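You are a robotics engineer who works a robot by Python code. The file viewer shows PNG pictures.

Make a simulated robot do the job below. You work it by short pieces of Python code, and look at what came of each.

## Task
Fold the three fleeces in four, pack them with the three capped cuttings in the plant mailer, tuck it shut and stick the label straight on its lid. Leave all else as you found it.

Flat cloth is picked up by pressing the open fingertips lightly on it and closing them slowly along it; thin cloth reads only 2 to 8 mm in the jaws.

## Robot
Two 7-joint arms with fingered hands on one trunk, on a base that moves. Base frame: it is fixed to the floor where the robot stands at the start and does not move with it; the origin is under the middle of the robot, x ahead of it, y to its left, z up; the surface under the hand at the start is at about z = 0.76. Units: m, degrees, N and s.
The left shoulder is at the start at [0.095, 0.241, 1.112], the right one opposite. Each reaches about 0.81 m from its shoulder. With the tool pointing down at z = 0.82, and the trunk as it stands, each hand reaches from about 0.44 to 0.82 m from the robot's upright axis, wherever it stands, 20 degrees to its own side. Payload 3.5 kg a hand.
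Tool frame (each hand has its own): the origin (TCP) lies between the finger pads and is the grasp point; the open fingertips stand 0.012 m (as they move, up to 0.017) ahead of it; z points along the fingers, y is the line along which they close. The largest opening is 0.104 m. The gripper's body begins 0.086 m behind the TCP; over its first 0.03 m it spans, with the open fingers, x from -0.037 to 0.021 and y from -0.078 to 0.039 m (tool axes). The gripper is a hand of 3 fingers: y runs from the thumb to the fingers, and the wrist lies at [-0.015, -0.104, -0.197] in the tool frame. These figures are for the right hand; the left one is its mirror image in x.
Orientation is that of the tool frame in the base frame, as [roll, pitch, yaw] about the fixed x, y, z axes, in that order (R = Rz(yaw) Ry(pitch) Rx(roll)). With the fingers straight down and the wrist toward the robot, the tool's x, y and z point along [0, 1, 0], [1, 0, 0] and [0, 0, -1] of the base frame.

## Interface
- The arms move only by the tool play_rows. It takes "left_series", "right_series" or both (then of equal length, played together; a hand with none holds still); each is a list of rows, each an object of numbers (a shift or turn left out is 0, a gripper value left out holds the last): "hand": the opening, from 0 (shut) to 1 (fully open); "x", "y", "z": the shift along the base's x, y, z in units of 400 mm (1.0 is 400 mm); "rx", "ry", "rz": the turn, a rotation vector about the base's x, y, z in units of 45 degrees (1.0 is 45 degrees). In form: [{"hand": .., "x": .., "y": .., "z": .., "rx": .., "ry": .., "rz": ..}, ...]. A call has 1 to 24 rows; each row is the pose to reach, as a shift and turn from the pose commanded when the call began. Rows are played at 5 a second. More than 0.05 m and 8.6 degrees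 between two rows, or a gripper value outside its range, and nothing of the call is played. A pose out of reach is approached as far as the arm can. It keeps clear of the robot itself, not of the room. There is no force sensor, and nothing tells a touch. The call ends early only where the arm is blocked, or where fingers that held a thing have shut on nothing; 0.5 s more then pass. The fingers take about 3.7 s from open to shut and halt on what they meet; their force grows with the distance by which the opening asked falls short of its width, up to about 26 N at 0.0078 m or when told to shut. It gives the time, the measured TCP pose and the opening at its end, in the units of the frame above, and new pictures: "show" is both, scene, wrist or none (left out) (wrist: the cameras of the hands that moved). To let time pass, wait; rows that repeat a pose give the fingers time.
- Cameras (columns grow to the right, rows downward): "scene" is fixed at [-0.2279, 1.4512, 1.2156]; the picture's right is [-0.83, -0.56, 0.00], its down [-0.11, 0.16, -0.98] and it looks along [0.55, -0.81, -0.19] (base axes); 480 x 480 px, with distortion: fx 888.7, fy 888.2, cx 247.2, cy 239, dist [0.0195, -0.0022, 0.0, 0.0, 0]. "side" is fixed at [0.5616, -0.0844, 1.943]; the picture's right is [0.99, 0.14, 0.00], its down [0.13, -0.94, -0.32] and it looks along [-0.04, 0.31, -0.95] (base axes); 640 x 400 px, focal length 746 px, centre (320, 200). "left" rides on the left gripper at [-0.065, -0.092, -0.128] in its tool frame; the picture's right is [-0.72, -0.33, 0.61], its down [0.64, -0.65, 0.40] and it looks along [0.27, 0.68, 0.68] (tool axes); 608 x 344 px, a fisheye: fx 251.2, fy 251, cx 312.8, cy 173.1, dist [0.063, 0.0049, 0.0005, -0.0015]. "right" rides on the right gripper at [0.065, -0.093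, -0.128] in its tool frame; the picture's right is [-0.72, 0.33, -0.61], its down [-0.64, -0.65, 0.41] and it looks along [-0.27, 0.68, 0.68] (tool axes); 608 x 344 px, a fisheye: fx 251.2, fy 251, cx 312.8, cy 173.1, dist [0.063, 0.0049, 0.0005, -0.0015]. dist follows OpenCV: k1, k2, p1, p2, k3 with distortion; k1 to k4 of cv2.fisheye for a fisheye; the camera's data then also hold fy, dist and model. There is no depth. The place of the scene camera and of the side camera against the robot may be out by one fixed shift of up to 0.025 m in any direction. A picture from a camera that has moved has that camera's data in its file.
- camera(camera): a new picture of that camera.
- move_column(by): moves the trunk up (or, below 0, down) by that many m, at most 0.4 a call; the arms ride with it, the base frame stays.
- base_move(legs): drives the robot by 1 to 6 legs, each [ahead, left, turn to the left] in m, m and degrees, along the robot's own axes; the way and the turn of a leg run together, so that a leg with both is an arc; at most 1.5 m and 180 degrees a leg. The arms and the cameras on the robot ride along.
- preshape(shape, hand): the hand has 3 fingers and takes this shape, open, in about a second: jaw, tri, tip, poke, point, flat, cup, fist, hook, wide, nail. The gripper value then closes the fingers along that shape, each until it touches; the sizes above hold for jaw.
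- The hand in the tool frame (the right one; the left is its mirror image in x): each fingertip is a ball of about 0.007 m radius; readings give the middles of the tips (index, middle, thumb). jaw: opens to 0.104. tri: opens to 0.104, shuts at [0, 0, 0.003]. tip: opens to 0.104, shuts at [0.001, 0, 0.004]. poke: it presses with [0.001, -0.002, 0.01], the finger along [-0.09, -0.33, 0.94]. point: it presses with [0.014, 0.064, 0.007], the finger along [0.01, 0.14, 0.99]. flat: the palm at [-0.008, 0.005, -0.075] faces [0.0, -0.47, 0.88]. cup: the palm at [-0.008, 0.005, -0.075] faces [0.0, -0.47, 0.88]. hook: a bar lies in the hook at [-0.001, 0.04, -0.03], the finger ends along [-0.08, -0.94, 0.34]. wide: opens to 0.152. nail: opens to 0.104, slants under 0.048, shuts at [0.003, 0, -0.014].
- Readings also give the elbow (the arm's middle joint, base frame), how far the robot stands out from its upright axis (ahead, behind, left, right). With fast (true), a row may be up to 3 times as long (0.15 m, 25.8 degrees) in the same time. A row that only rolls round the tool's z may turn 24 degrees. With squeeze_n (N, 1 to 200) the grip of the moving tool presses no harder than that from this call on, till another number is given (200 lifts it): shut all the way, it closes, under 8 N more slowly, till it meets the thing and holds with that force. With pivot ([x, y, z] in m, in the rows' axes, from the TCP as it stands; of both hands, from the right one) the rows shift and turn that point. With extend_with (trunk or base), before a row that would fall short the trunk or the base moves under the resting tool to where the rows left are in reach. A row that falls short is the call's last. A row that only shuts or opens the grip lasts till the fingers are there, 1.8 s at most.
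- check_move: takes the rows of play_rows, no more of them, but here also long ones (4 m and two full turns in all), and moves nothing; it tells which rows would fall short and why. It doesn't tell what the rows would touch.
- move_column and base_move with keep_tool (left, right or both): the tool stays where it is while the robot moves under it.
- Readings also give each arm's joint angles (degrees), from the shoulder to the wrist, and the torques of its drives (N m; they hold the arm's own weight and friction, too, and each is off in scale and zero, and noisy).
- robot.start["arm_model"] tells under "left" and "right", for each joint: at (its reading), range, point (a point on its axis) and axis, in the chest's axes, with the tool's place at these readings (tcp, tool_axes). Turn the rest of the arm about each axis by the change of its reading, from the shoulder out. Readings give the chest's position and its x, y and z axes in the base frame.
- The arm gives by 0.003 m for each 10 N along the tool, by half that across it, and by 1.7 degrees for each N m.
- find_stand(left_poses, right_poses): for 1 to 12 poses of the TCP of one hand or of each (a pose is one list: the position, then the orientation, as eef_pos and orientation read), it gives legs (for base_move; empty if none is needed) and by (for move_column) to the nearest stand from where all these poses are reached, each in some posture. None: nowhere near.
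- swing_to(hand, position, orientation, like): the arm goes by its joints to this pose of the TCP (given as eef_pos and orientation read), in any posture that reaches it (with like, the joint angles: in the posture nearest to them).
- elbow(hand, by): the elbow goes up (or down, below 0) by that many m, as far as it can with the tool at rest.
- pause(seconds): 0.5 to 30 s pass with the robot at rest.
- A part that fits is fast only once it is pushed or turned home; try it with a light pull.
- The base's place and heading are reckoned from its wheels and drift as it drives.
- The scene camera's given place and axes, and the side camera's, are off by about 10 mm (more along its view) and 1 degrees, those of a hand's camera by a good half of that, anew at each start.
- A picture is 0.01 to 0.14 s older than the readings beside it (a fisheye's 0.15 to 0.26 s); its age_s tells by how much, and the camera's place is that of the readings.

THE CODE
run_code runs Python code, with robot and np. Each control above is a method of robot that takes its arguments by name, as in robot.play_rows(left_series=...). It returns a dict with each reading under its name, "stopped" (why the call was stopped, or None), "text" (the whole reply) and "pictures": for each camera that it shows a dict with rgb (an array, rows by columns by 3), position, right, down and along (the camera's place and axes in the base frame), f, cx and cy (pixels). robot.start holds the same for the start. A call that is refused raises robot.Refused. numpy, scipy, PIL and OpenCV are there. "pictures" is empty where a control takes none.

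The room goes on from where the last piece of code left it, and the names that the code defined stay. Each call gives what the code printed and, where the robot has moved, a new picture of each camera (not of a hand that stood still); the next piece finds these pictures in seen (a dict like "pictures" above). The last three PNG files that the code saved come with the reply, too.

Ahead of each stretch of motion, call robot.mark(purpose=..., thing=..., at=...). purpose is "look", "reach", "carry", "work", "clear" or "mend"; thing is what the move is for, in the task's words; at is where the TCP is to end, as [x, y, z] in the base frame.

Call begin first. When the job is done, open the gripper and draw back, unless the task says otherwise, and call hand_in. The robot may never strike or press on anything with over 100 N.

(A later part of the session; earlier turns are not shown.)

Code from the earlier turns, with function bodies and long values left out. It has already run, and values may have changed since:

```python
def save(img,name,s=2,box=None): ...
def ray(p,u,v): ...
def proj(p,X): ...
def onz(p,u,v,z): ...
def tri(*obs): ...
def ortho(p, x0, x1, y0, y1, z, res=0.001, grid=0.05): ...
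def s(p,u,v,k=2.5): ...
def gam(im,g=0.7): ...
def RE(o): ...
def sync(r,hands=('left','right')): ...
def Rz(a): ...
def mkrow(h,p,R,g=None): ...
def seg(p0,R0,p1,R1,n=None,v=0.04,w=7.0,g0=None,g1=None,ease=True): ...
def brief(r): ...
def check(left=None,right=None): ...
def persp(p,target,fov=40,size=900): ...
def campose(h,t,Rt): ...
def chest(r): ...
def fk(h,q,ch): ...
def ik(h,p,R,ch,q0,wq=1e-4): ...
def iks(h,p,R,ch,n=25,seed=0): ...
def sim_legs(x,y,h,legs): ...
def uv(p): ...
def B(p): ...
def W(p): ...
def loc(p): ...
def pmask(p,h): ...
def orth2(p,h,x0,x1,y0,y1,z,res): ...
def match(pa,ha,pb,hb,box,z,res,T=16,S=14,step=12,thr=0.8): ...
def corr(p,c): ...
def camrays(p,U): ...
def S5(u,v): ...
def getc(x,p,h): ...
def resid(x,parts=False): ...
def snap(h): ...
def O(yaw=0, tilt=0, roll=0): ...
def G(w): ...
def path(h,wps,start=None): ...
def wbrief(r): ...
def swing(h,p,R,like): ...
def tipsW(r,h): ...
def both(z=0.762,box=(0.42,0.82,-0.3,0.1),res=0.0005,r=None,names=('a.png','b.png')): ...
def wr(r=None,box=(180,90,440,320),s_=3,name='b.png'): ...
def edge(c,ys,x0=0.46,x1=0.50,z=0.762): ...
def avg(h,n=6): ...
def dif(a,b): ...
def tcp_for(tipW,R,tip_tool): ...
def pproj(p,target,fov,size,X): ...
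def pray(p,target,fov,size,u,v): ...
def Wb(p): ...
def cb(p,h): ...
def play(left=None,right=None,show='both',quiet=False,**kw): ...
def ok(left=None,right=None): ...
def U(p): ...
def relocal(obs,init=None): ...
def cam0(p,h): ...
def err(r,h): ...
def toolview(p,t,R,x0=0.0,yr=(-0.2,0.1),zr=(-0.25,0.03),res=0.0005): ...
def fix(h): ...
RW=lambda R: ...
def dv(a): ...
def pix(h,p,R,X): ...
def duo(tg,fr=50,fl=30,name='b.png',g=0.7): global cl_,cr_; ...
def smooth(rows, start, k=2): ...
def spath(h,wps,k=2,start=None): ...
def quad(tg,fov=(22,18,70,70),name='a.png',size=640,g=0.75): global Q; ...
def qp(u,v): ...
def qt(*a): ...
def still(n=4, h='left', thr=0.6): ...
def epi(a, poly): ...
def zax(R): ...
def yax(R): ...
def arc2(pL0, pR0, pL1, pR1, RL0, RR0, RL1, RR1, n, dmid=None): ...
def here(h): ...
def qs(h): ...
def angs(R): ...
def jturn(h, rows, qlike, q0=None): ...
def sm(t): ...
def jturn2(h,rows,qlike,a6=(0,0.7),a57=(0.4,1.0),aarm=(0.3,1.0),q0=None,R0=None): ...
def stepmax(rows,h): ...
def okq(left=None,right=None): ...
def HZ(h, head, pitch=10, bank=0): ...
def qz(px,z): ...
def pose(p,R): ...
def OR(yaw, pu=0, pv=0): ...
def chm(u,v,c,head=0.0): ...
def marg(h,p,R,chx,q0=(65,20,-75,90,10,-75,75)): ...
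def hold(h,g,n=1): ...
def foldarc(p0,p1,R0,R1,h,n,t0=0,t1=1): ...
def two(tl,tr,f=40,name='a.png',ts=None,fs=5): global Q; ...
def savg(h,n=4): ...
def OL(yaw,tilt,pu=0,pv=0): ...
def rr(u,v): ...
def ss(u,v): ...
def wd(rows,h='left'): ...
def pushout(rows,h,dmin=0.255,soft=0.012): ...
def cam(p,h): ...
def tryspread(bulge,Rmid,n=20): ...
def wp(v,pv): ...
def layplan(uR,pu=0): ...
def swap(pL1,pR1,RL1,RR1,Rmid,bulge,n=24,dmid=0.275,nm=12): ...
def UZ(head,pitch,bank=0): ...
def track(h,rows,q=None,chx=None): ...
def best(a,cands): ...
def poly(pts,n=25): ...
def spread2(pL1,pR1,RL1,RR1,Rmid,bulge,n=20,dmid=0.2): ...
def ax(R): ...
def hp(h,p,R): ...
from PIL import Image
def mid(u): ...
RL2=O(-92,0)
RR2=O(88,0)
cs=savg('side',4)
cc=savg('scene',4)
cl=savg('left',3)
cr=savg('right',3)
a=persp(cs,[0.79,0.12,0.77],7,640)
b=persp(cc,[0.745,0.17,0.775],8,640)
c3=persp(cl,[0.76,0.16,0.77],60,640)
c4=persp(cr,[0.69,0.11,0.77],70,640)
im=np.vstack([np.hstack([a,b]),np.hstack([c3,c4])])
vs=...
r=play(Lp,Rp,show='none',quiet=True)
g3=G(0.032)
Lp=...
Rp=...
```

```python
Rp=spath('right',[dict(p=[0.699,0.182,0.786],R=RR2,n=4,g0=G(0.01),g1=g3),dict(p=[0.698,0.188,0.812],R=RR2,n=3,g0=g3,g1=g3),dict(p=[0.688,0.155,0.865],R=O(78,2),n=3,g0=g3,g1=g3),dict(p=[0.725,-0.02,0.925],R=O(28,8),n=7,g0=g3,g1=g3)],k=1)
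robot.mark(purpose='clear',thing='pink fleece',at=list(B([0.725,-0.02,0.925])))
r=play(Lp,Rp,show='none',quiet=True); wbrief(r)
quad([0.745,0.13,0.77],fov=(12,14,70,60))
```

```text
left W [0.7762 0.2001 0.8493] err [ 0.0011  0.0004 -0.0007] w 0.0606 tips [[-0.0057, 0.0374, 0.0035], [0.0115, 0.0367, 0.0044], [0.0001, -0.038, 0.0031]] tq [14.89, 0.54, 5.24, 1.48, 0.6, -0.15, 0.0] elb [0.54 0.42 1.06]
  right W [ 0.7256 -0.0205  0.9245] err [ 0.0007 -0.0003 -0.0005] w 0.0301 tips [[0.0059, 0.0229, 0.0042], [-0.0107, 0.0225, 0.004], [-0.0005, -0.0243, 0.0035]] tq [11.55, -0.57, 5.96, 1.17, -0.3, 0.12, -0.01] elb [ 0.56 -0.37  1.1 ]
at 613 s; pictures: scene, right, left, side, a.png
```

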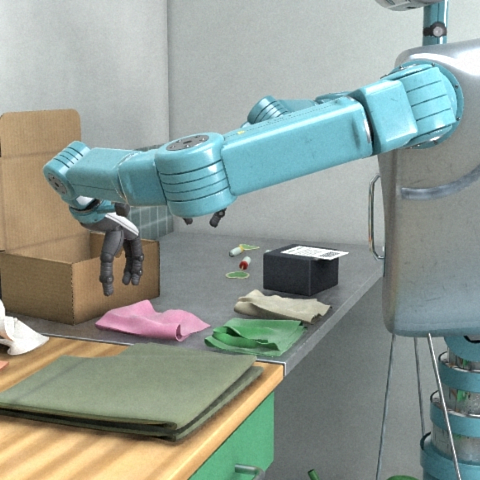

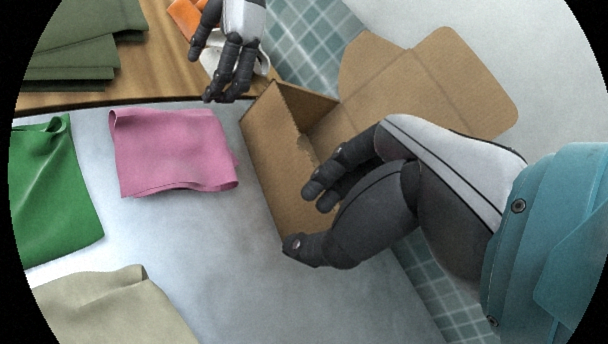

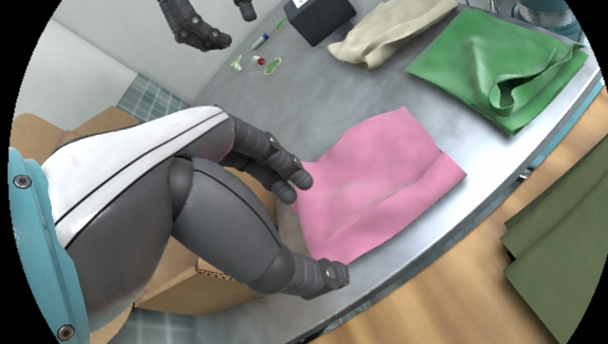

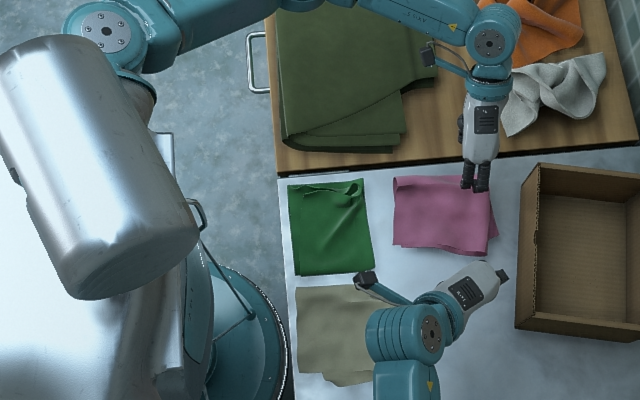

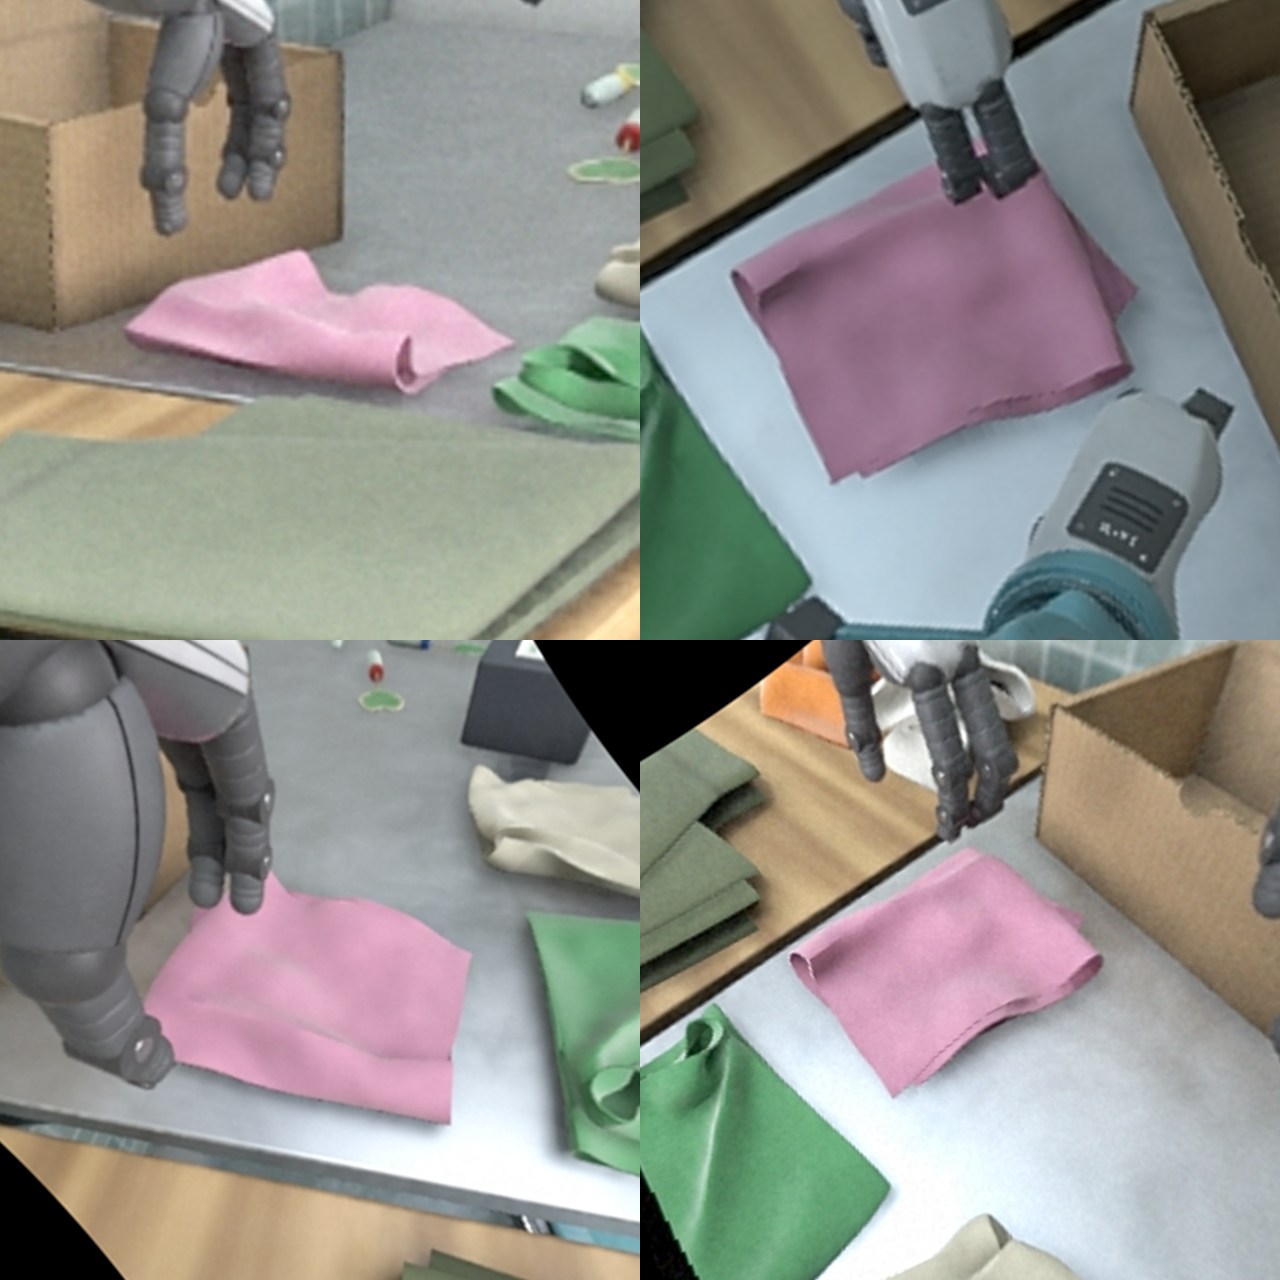

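```python
print('near',qt((731,273),(790,958)),'far',qt((978,143),(968,849)),qt((128,330),(968,849)))
print('edge side',qz((830,214),0.77),qz((900,183),0.77))
print('edge leftcam',qz((450,1124),0.765),qz((330,1099),0.765),qz((260,1078),0.765),qz((180,1062),0.765))
print('hem',qz((832,484),0.765),qz((1133,368),0.775),qz((1138,290),0.763))
print('table edge',qz((760,226),0.76),qz((850,180),0.76))
cs=savg('side',4)
im=ortho(cs,0.45,1.08,-0.30,0.26,0.768,0.0006,0.05)
Image.fromarray(gam(im,0.75).astype(np.uint8)).save('a.png')
```

```text
near (array([0.6695, 0.2089, 0.7717]), [0.0025, 0.0025]) far (array([0.8011, 0.1849, 0.7954]), [0.0078, 0.0078]) (array([0.8215, 0.1939, 0.773 ]), [0.0019, 0.0019])
edge side [0.7232 0.2096 0.77  ] [0.7601 0.2042 0.77  ]
edge leftcam [0.67   0.2108 0.765 ] [0.7256 0.209  0.765 ] [0.7608 0.2047 0.765 ] [0.8022 0.2035 0.765 ]
hem [0.6512 0.097  0.765 ] [0.7983 0.063  0.775 ] [0.8259 0.0968 0.763 ]
table edge [0.6933 0.2269 0.76  ] [0.7428 0.2227 0.76  ]
at 613 s; pictures: a.png
```

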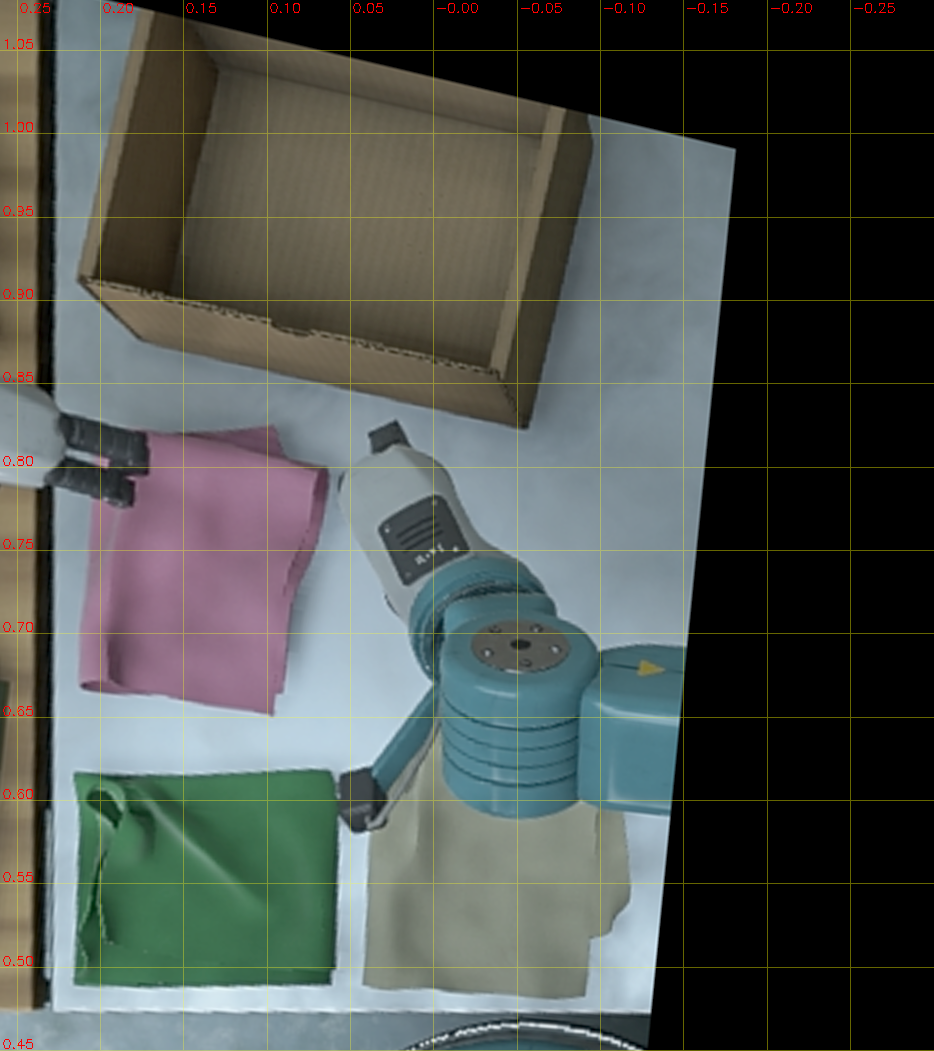

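```python
Rq=O(-94,2.0); g30=G(0.030)
pq=[0.740,0.1965,0.7735]
Lp=spath('left',[dict(p=[0.745,0.1975,0.81],R=Rq,n=4,g0=G(0.06),g1=g30),dict(p=[0.740,0.1965,0.787],R=Rq,n=3),dict(p=pq,R=Rq,n=3)])
print(okq(Lp,None))
robot.mark(purpose='reach',thing='pink fleece',at=list(B(pq)))
r=play(Lp,None,show='none',quiet=True); wbrief(r); print(tipsW(r,'left'))
quad([0.74,0.19,0.77],fov=(9,12,50,30))
```

```text
(True, '')
  left W [0.7409 0.1966 0.7737] err [0.0009 0.0003 0.0002] w 0.0295 tips [[-0.0059, 0.0224, 0.0044], [0.0102, 0.0218, 0.0028], [0.0005, -0.0238, 0.0027]] tq [12.02, 1.54, 4.09, 1.14, 0.11, 0.04, -0.04] elb [0.52 0.43 1.03]
  right W [ 0.7253 -0.0202  0.9242] err [ 0.0004 -0.0001 -0.0008] w 0.0301 tips [[0.0059, 0.0229, 0.0042], [-0.0107, 0.0225, 0.004], [-0.0005, -0.0243, 0.0035]] tq [11.39, -0.39, 6.32, 1.19, -0.37, 0.25, 0.07] elb [ 0.56 -0.37  1.1 ]
[[0.7334 0.1746 0.7701]
 [0.7495 0.174  0.7717]
 [0.7432 0.2202 0.7701]]
at 615 s; pictures: scene, left, side, a.png
```

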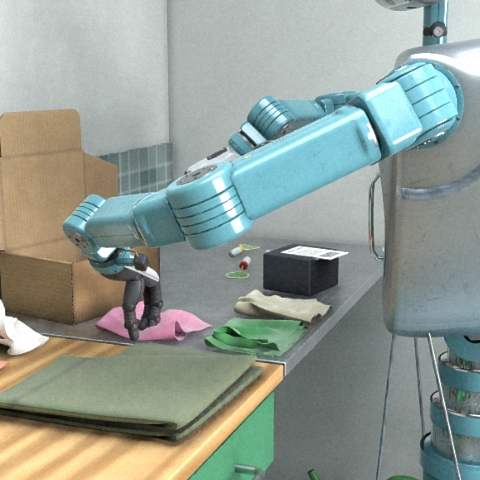

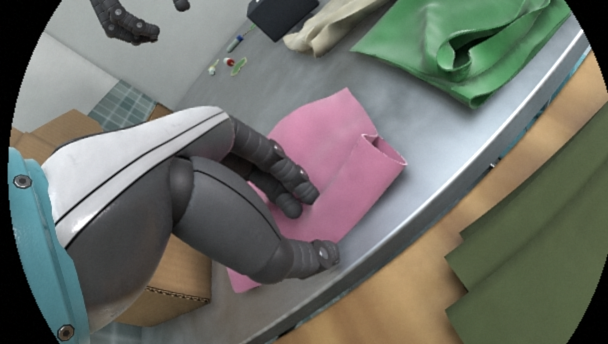

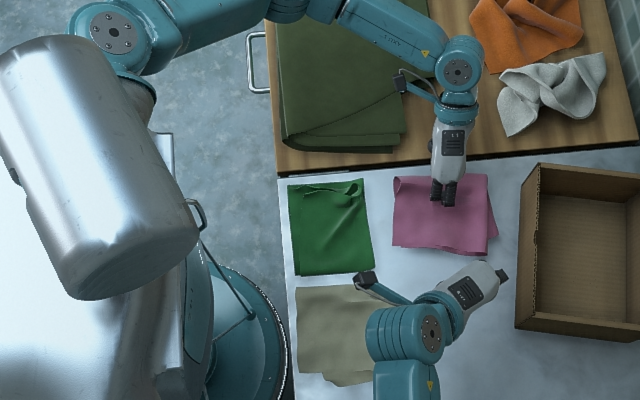

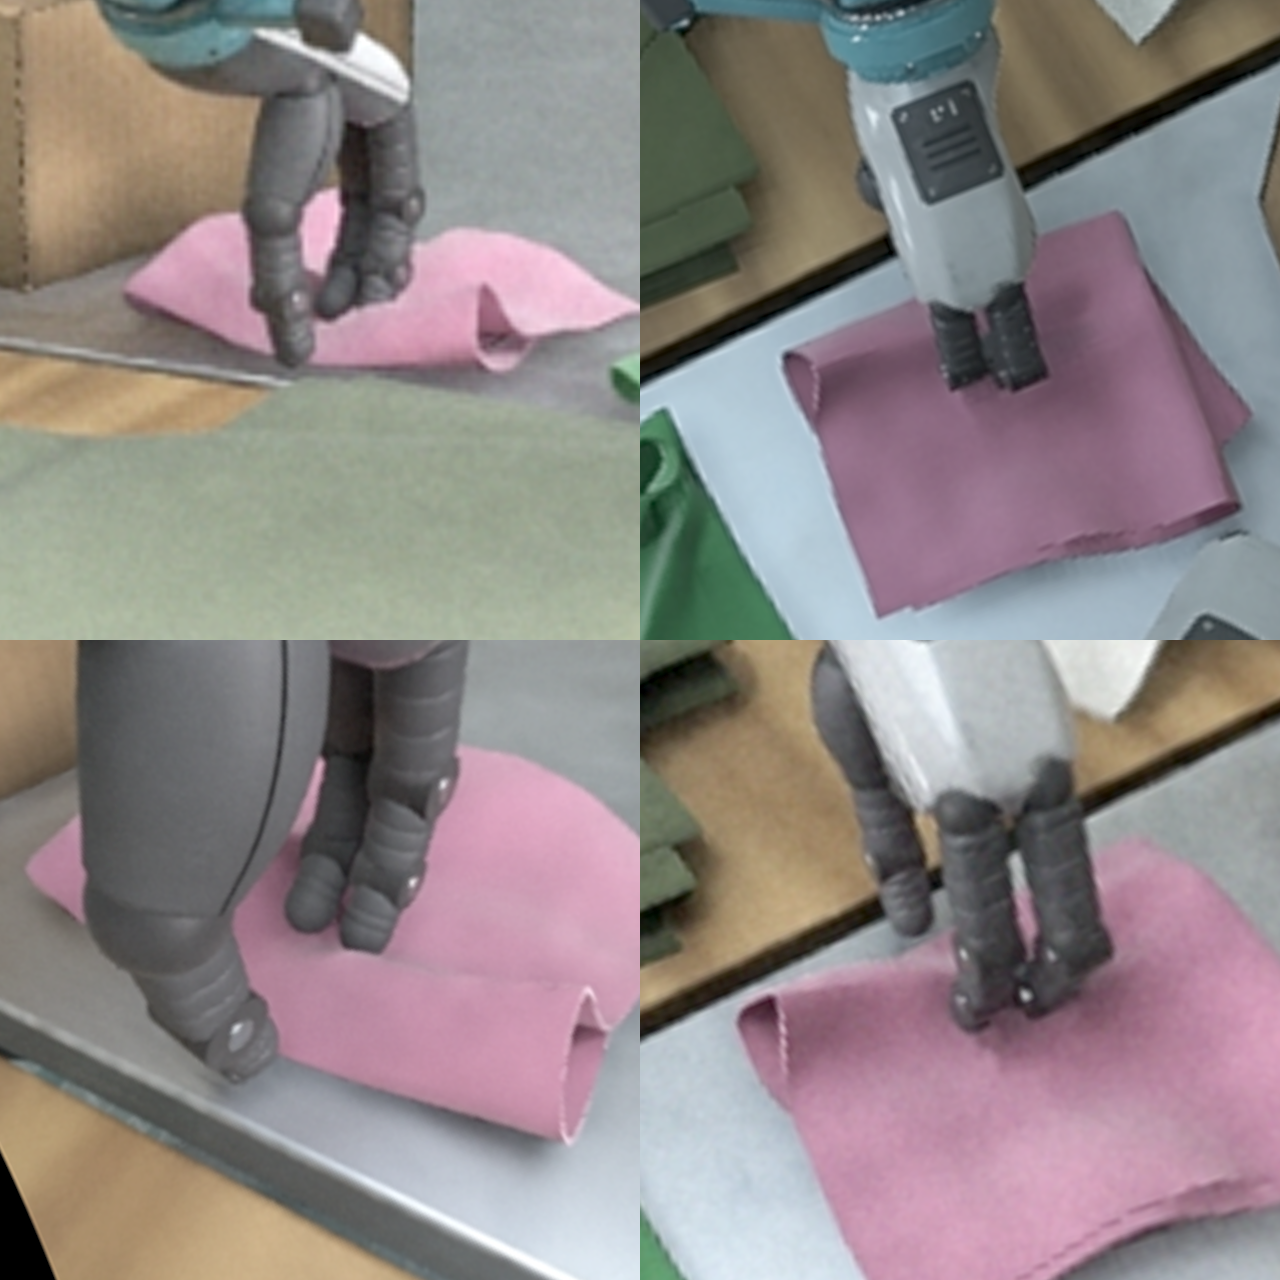

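```python
Lp=path('left',[dict(p=[0.740,0.194,0.7733],R=Rq,n=6,g0=g30,g1=G(0.012)),dict(p=[0.740,0.193,0.7738],R=Rq,n=3,g0=0.0,g1=0.0),dict(p=[0.740,0.184,0.81],R=O(-93,0),n=5)])
robot.mark(purpose='carry',thing='pink fleece',at=list(B([0.74,0.184,0.81])))
r=play(Lp,None,show='none',quiet=True,squeeze_n=15); wbrief(r)
quad([0.74,0.16,0.785],fov=(10,12,70,35))
```

```text
left W [0.7409 0.1845 0.8085] err [ 0.0007  0.0007 -0.0015] w 0.0051 tips [[-0.0052, 0.0091, 0.0045], [0.0109, 0.0056, 0.002], [-0.0008, -0.0059, 0.0008]] tq [14.21, 0.9, 5.55, 1.71, 0.61, -0.17, 0.02] elb [0.53 0.43 1.04]
  right W [ 0.7255 -0.0201  0.9241] err [ 0.0006 -0.     -0.0009] w 0.0301 tips [[0.0059, 0.0229, 0.0042], [-0.0107, 0.0225, 0.004], [-0.0005, -0.0243, 0.0035]] tq [11.19, -0.45, 6.35, 1.21, -0.35, 0.24, 0.05] elb [ 0.56 -0.37  1.1 ]
at 619 s; pictures: scene, left, side, a.png
```

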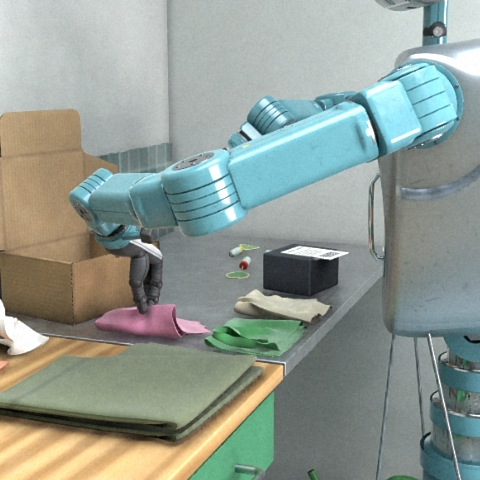

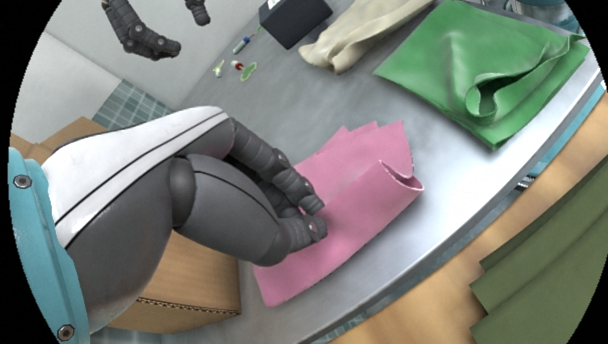

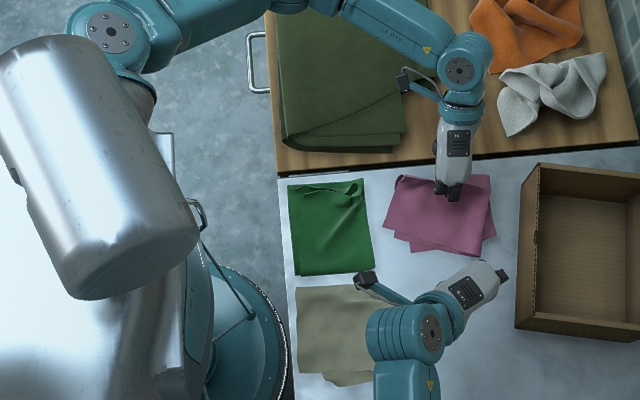

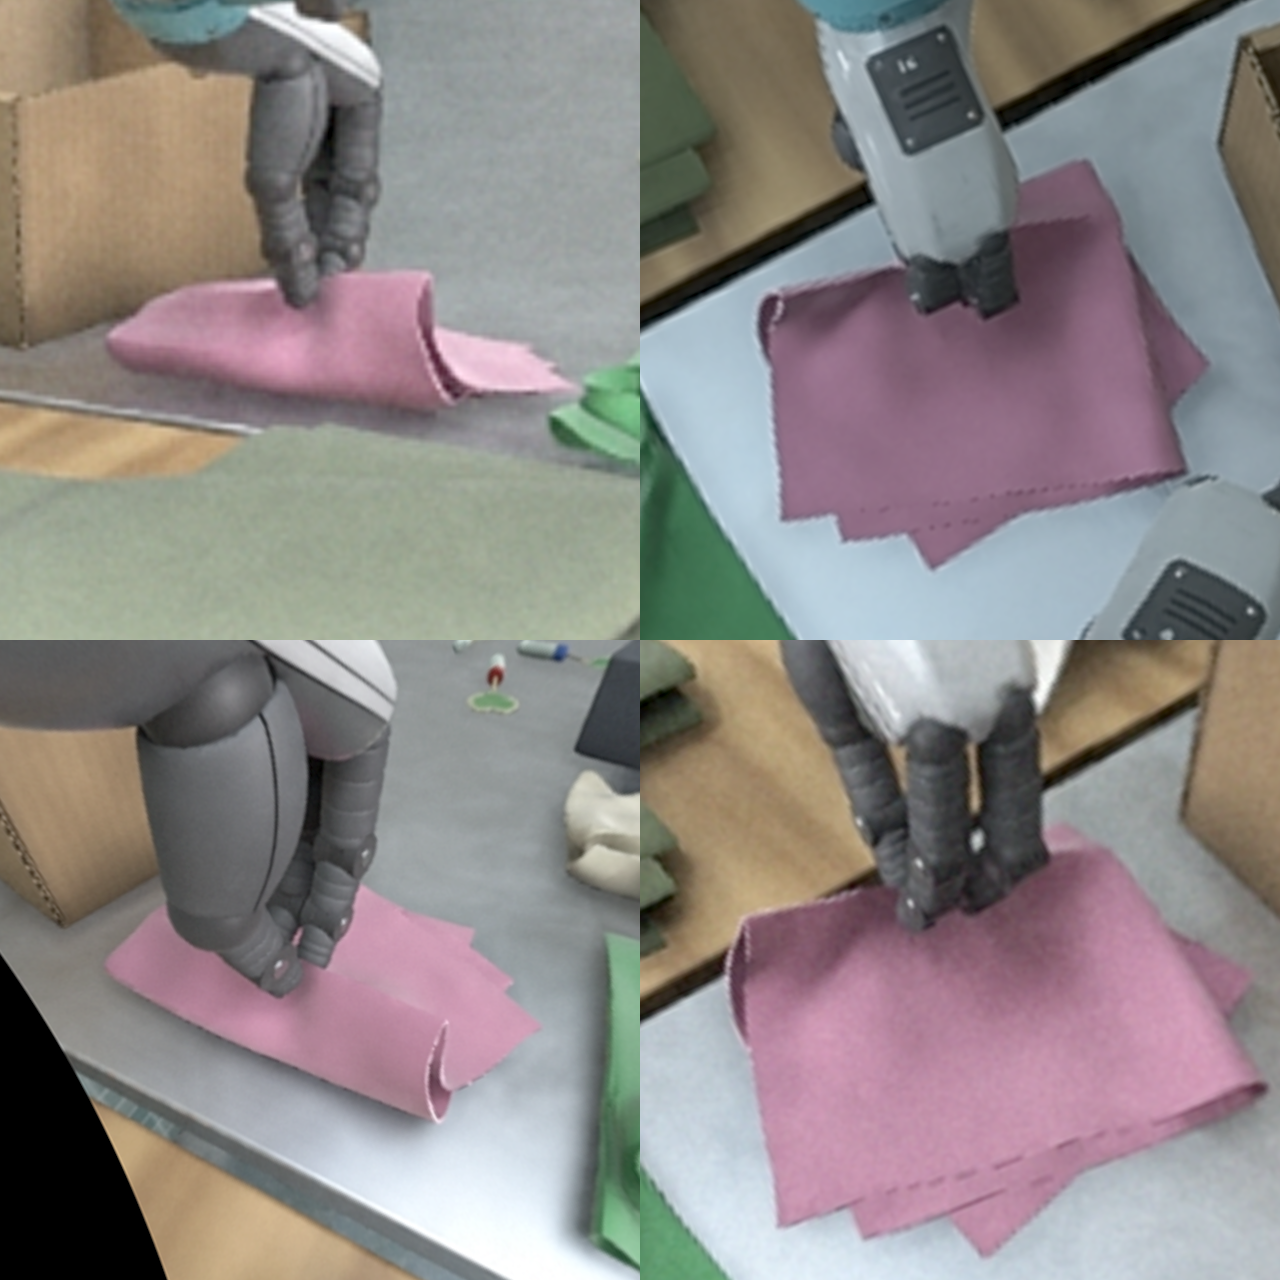

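```python
Lp=spath('left',[dict(p=[0.742,0.176,0.792],R=O(-90,0),n=3),dict(p=[0.743,0.176,0.7775],R=O(-87,0),n=3),dict(p=[0.743,0.179,0.779],R=O(-87,0),n=4,g0=G(0.008),g1=G(0.026)),dict(p=[0.745,0.186,0.812],R=O(-88,0),n=3,g0=G(0.026),g1=G(0.03)),dict(p=[0.785,0.19,0.83],R=O(-92,1),n=4,g0=G(0.03),g1=G(0.036))],k=1)
print(okq(Lp,None))
robot.mark(purpose='mend',thing='pink fleece',at=list(B([0.785,0.19,0.83])))
r=play(Lp,None,show='none',quiet=True); wbrief(r)
quad([0.76,0.15,0.775],fov=(10,12,70,35))
```

```text
(True, '')
  left W [0.7859 0.1906 0.8293] err [ 0.0008  0.0008 -0.0007] w 0.036 tips [[-0.0065, 0.0244, 0.0043], [0.0106, 0.0248, 0.0046], [0.0007, -0.0251, 0.0037]] tq [16.04, 1.45, 5.02, 2.16, 0.49, -0.09, 0.08] elb [0.55 0.41 1.05]
  right W [ 0.7255 -0.02    0.9242] err [ 0.0005  0.0001 -0.0008] w 0.0301 tips [[0.0059, 0.0229, 0.0042], [-0.0107, 0.0225, 0.004], [-0.0005, -0.0243, 0.0035]] tq [11.07, 0.17, 6.13, 1.11, -0.39, 0.28, 0.1] elb [ 0.56 -0.37  1.1 ]
at 623 s; pictures: scene, left, side, a.png
```

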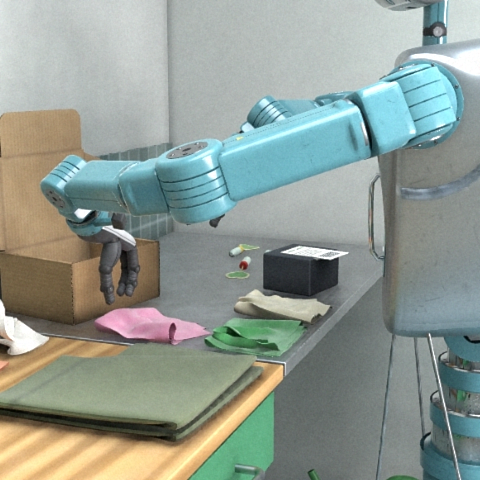

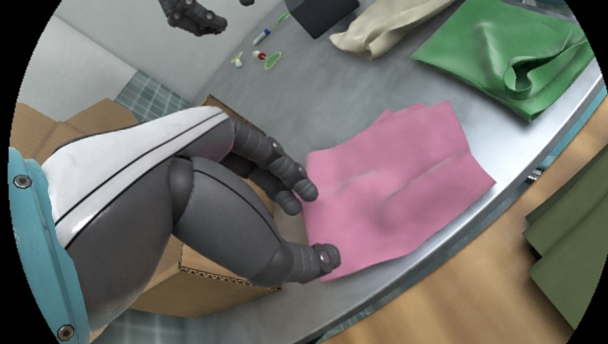

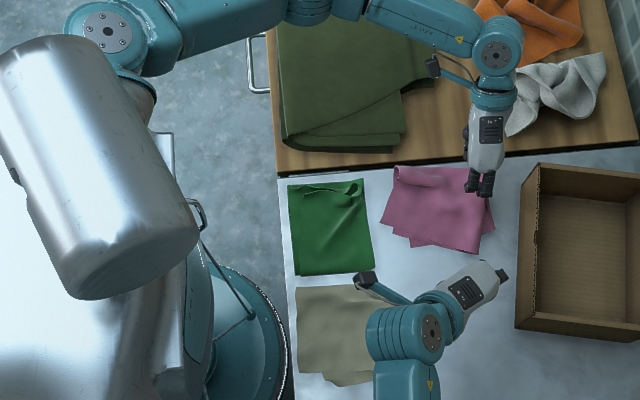

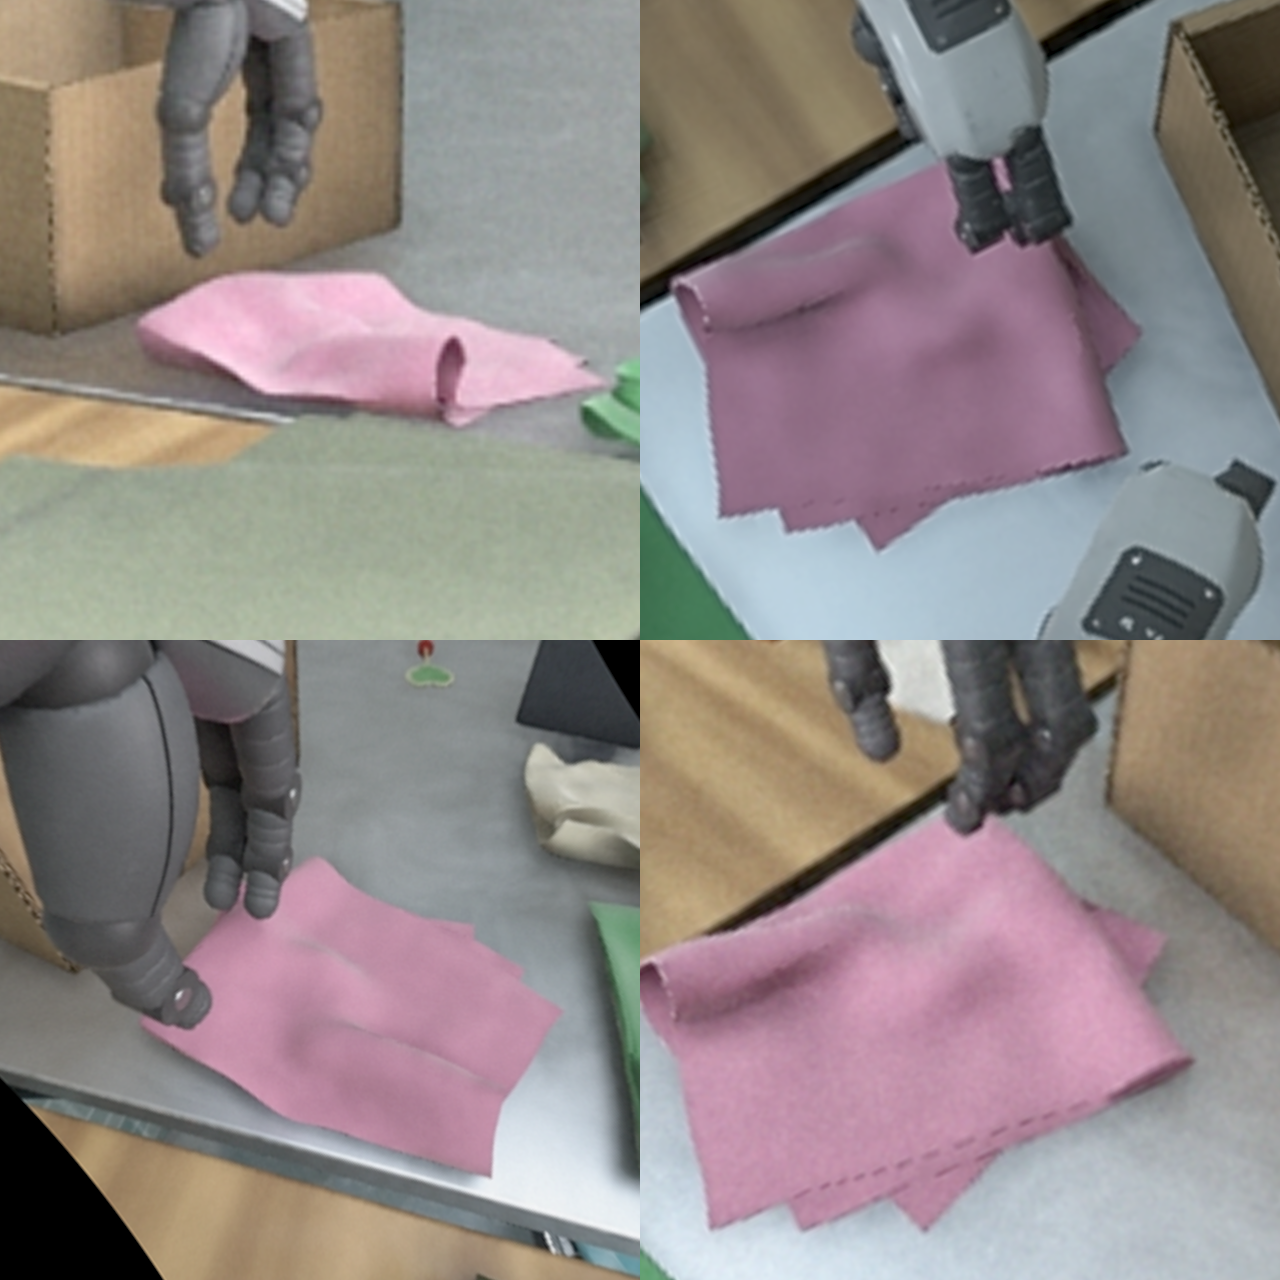

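```python
print('corner',qt((138,325),(141,1025)))
print('T1',qz((720,518),0.766),'T2',qz((787,533),0.765),'B',qz((878,551),0.763),'Tfar',qt((1127,452),(1194,1062)),'Bfar',qz((1142,331),0.763))
print('spine', qz((491,1177),0.765),qz((290,1117),0.765),qz((215,1066),0.768))
print('hump',qt((228,272),(1000,850)))
cl=savg('left',3); cc=savg('scene',4); cr=savg('right',3); cs=savg('side',4)
tg=[0.81,0.18,0.775]
im=np.vstack([np.hstack([persp(cc,tg,4.5,640),persp(cs,tg,6,640)]),np.hstack([persp(cl,tg,35,640),persp(cr,tg,18,640)])])
Image.fromarray(gam(im,1.1).astype(np.uint8)).save('a.png')
```

```text
corner (array([0.8191, 0.2078, 0.7814]), [0.0045, 0.0045])
T1 [0.6346 0.1361 0.766 ] T2 [0.6536 0.116  0.765 ] B [0.68   0.0899 0.763 ] Tfar (array([0.7854, 0.0659, 0.7691]), [0.0007, 0.0007]) Bfar [0.822  0.1075 0.763 ]
spine [0.6729 0.2284 0.765 ] [0.7531 0.2255 0.765 ] [0.7906 0.2132 0.768 ]
hump (array([0.7959, 0.1642, 0.7949]), [0.0003, 0.0003])
at 623 s; pictures: a.png
```

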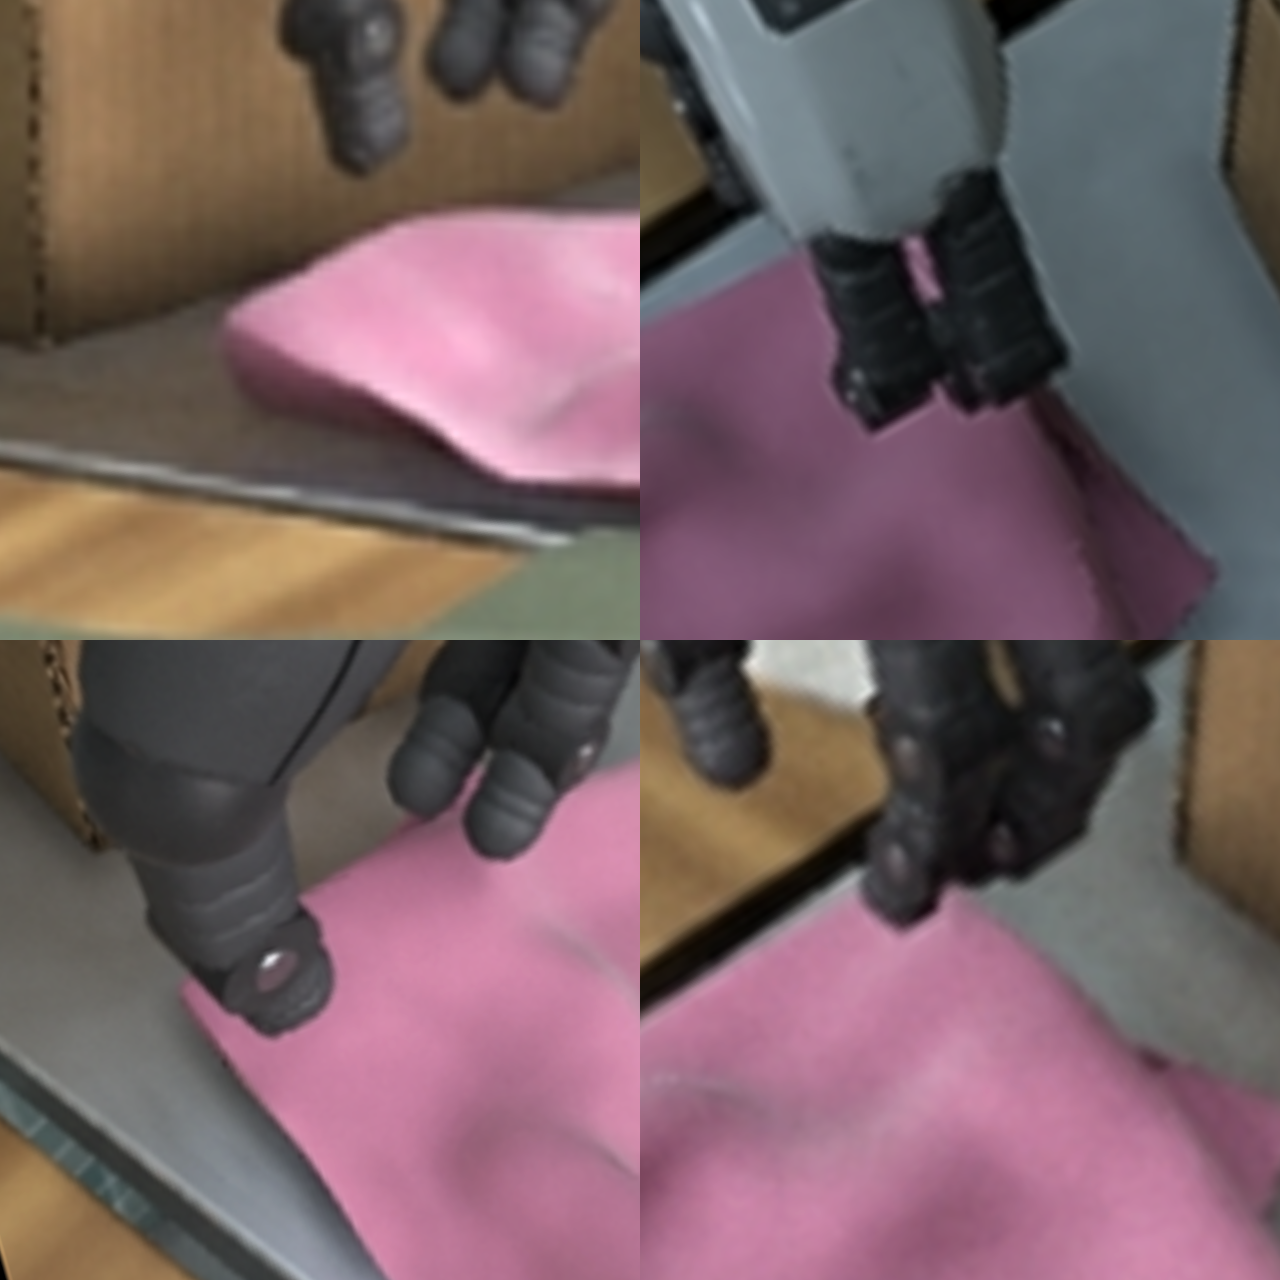

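```python
Rq=O(-99,2.0); g36=G(0.036)
pq=[0.797,0.196,0.7735]
Lp=spath('left',[dict(p=[0.796,0.1965,0.80],R=Rq,n=3,g0=g36,g1=g36),dict(p=pq,R=Rq,n=5)])
print(okq(Lp,None))
robot.mark(purpose='reach',thing='pink fleece',at=list(B(pq)))
r=play(Lp,None,show='none',quiet=True); wbrief(r); print(tipsW(r,'left'))
quad([0.80,0.19,0.775],fov=(7,10,45,25),g=1.0)
```

```text
(True, '')
  left W [0.7975 0.1961 0.7736] err [0.0005 0.0002 0.0001] w 0.0361 tips [[-0.0065, 0.0244, 0.0043], [0.0106, 0.0248, 0.0046], [0.0007, -0.0251, 0.0037]] tq [14.45, 0.25, 3.22, 1.35, 0.31, -0.03, 0.0] elb [0.56 0.35 1.04]
  right W [ 0.7254 -0.0202  0.9243] err [ 0.0005 -0.0001 -0.0007] w 0.0301 tips [[0.0059, 0.0229, 0.0042], [-0.0107, 0.0225, 0.004], [-0.0005, -0.0243, 0.0035]] tq [11.16, -0.21, 6.34, 1.18, -0.43, 0.3, 0.05] elb [ 0.56 -0.37  1.1 ]
[[0.7873 0.1728 0.7703]
 [0.8042 0.1698 0.77  ]
 [0.8021 0.2206 0.7689]]
at 626 s; pictures: scene, left, side, a.png
```

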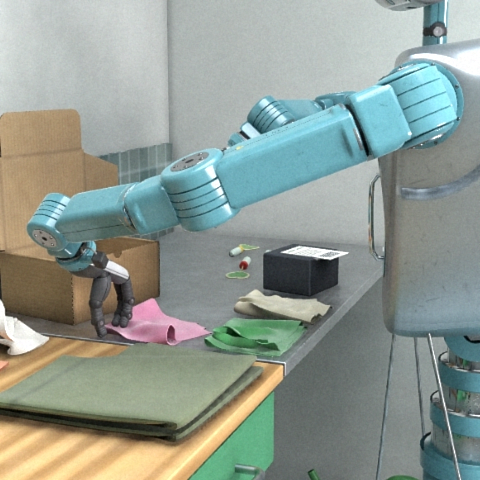

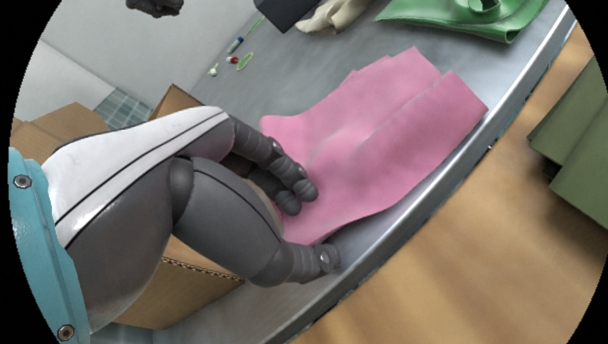

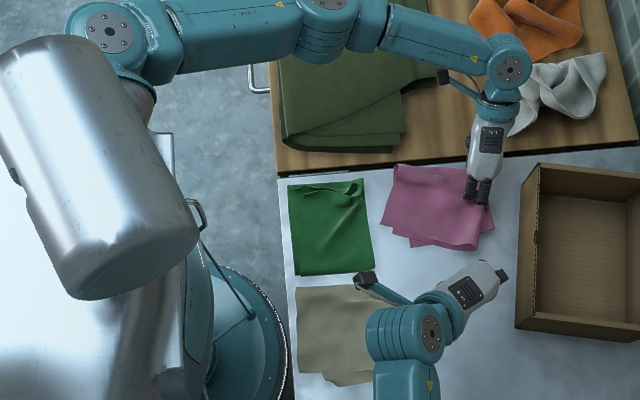

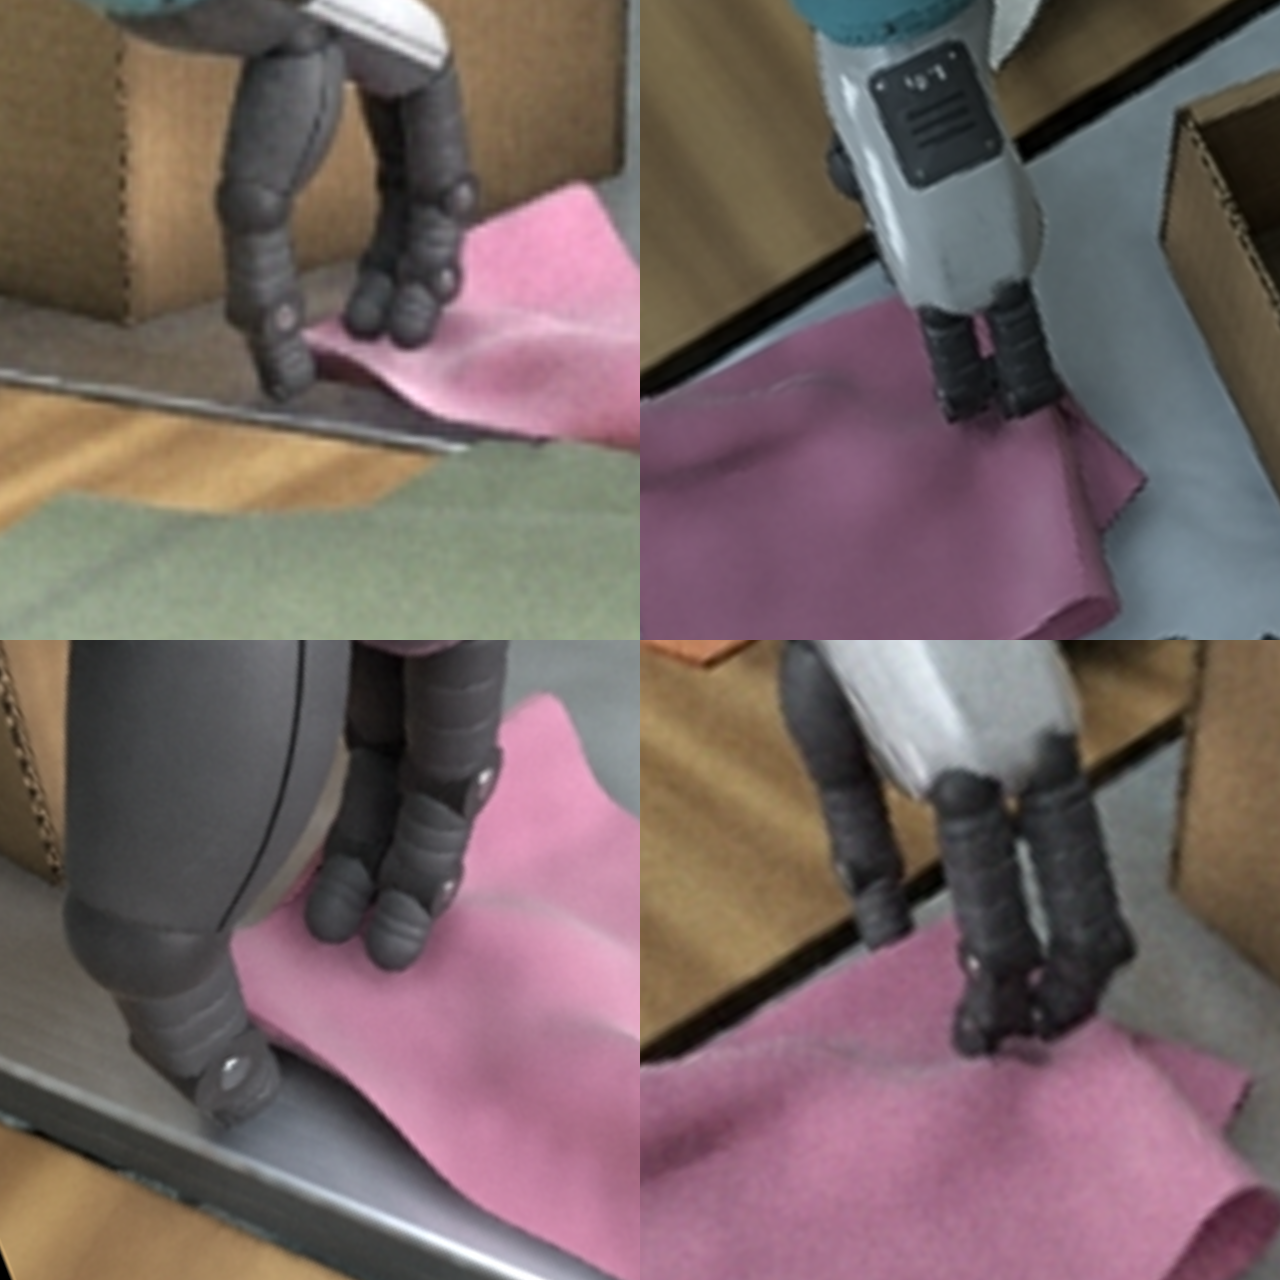

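```python
Lp=path('left',[dict(p=[0.7965,0.194,0.7735],R=Rq,n=7,g0=g36,g1=G(0.012)),dict(p=[0.7965,0.193,0.7742],R=Rq,n=3,g0=0.0,g1=0.0)])
robot.mark(purpose='work',thing='pink fleece',at=list(B([0.7965,0.193,0.7742])))
r=play(Lp,None,show='none',quiet=True,squeeze_n=15); wbrief(r)
quad([0.80,0.19,0.775],fov=(7,10,45,25),g=1.0)
```

```text
left W [0.7972 0.1934 0.7739] err [ 0.0006  0.0005 -0.0003] w 0.0105 tips [[-0.0052, 0.0094, 0.0034], [0.0109, 0.0103, 0.0026], [-0.0009, -0.0065, 0.0023]] tq [14.9, 0.32, 3.27, 1.51, 0.38, -0.01, 0.0] elb [0.56 0.35 1.03]
  right W [ 0.7253 -0.0202  0.9242] err [ 0.0004 -0.0001 -0.0008] w 0.0301 tips [[0.0059, 0.0229, 0.0042], [-0.0107, 0.0225, 0.004], [-0.0005, -0.0243, 0.0035]] tq [11.21, 0.1, 6.46, 1.1, -0.31, 0.26, 0.05] elb [ 0.56 -0.37  1.1 ]
at 628 s; pictures: scene, left, side, a.png
```

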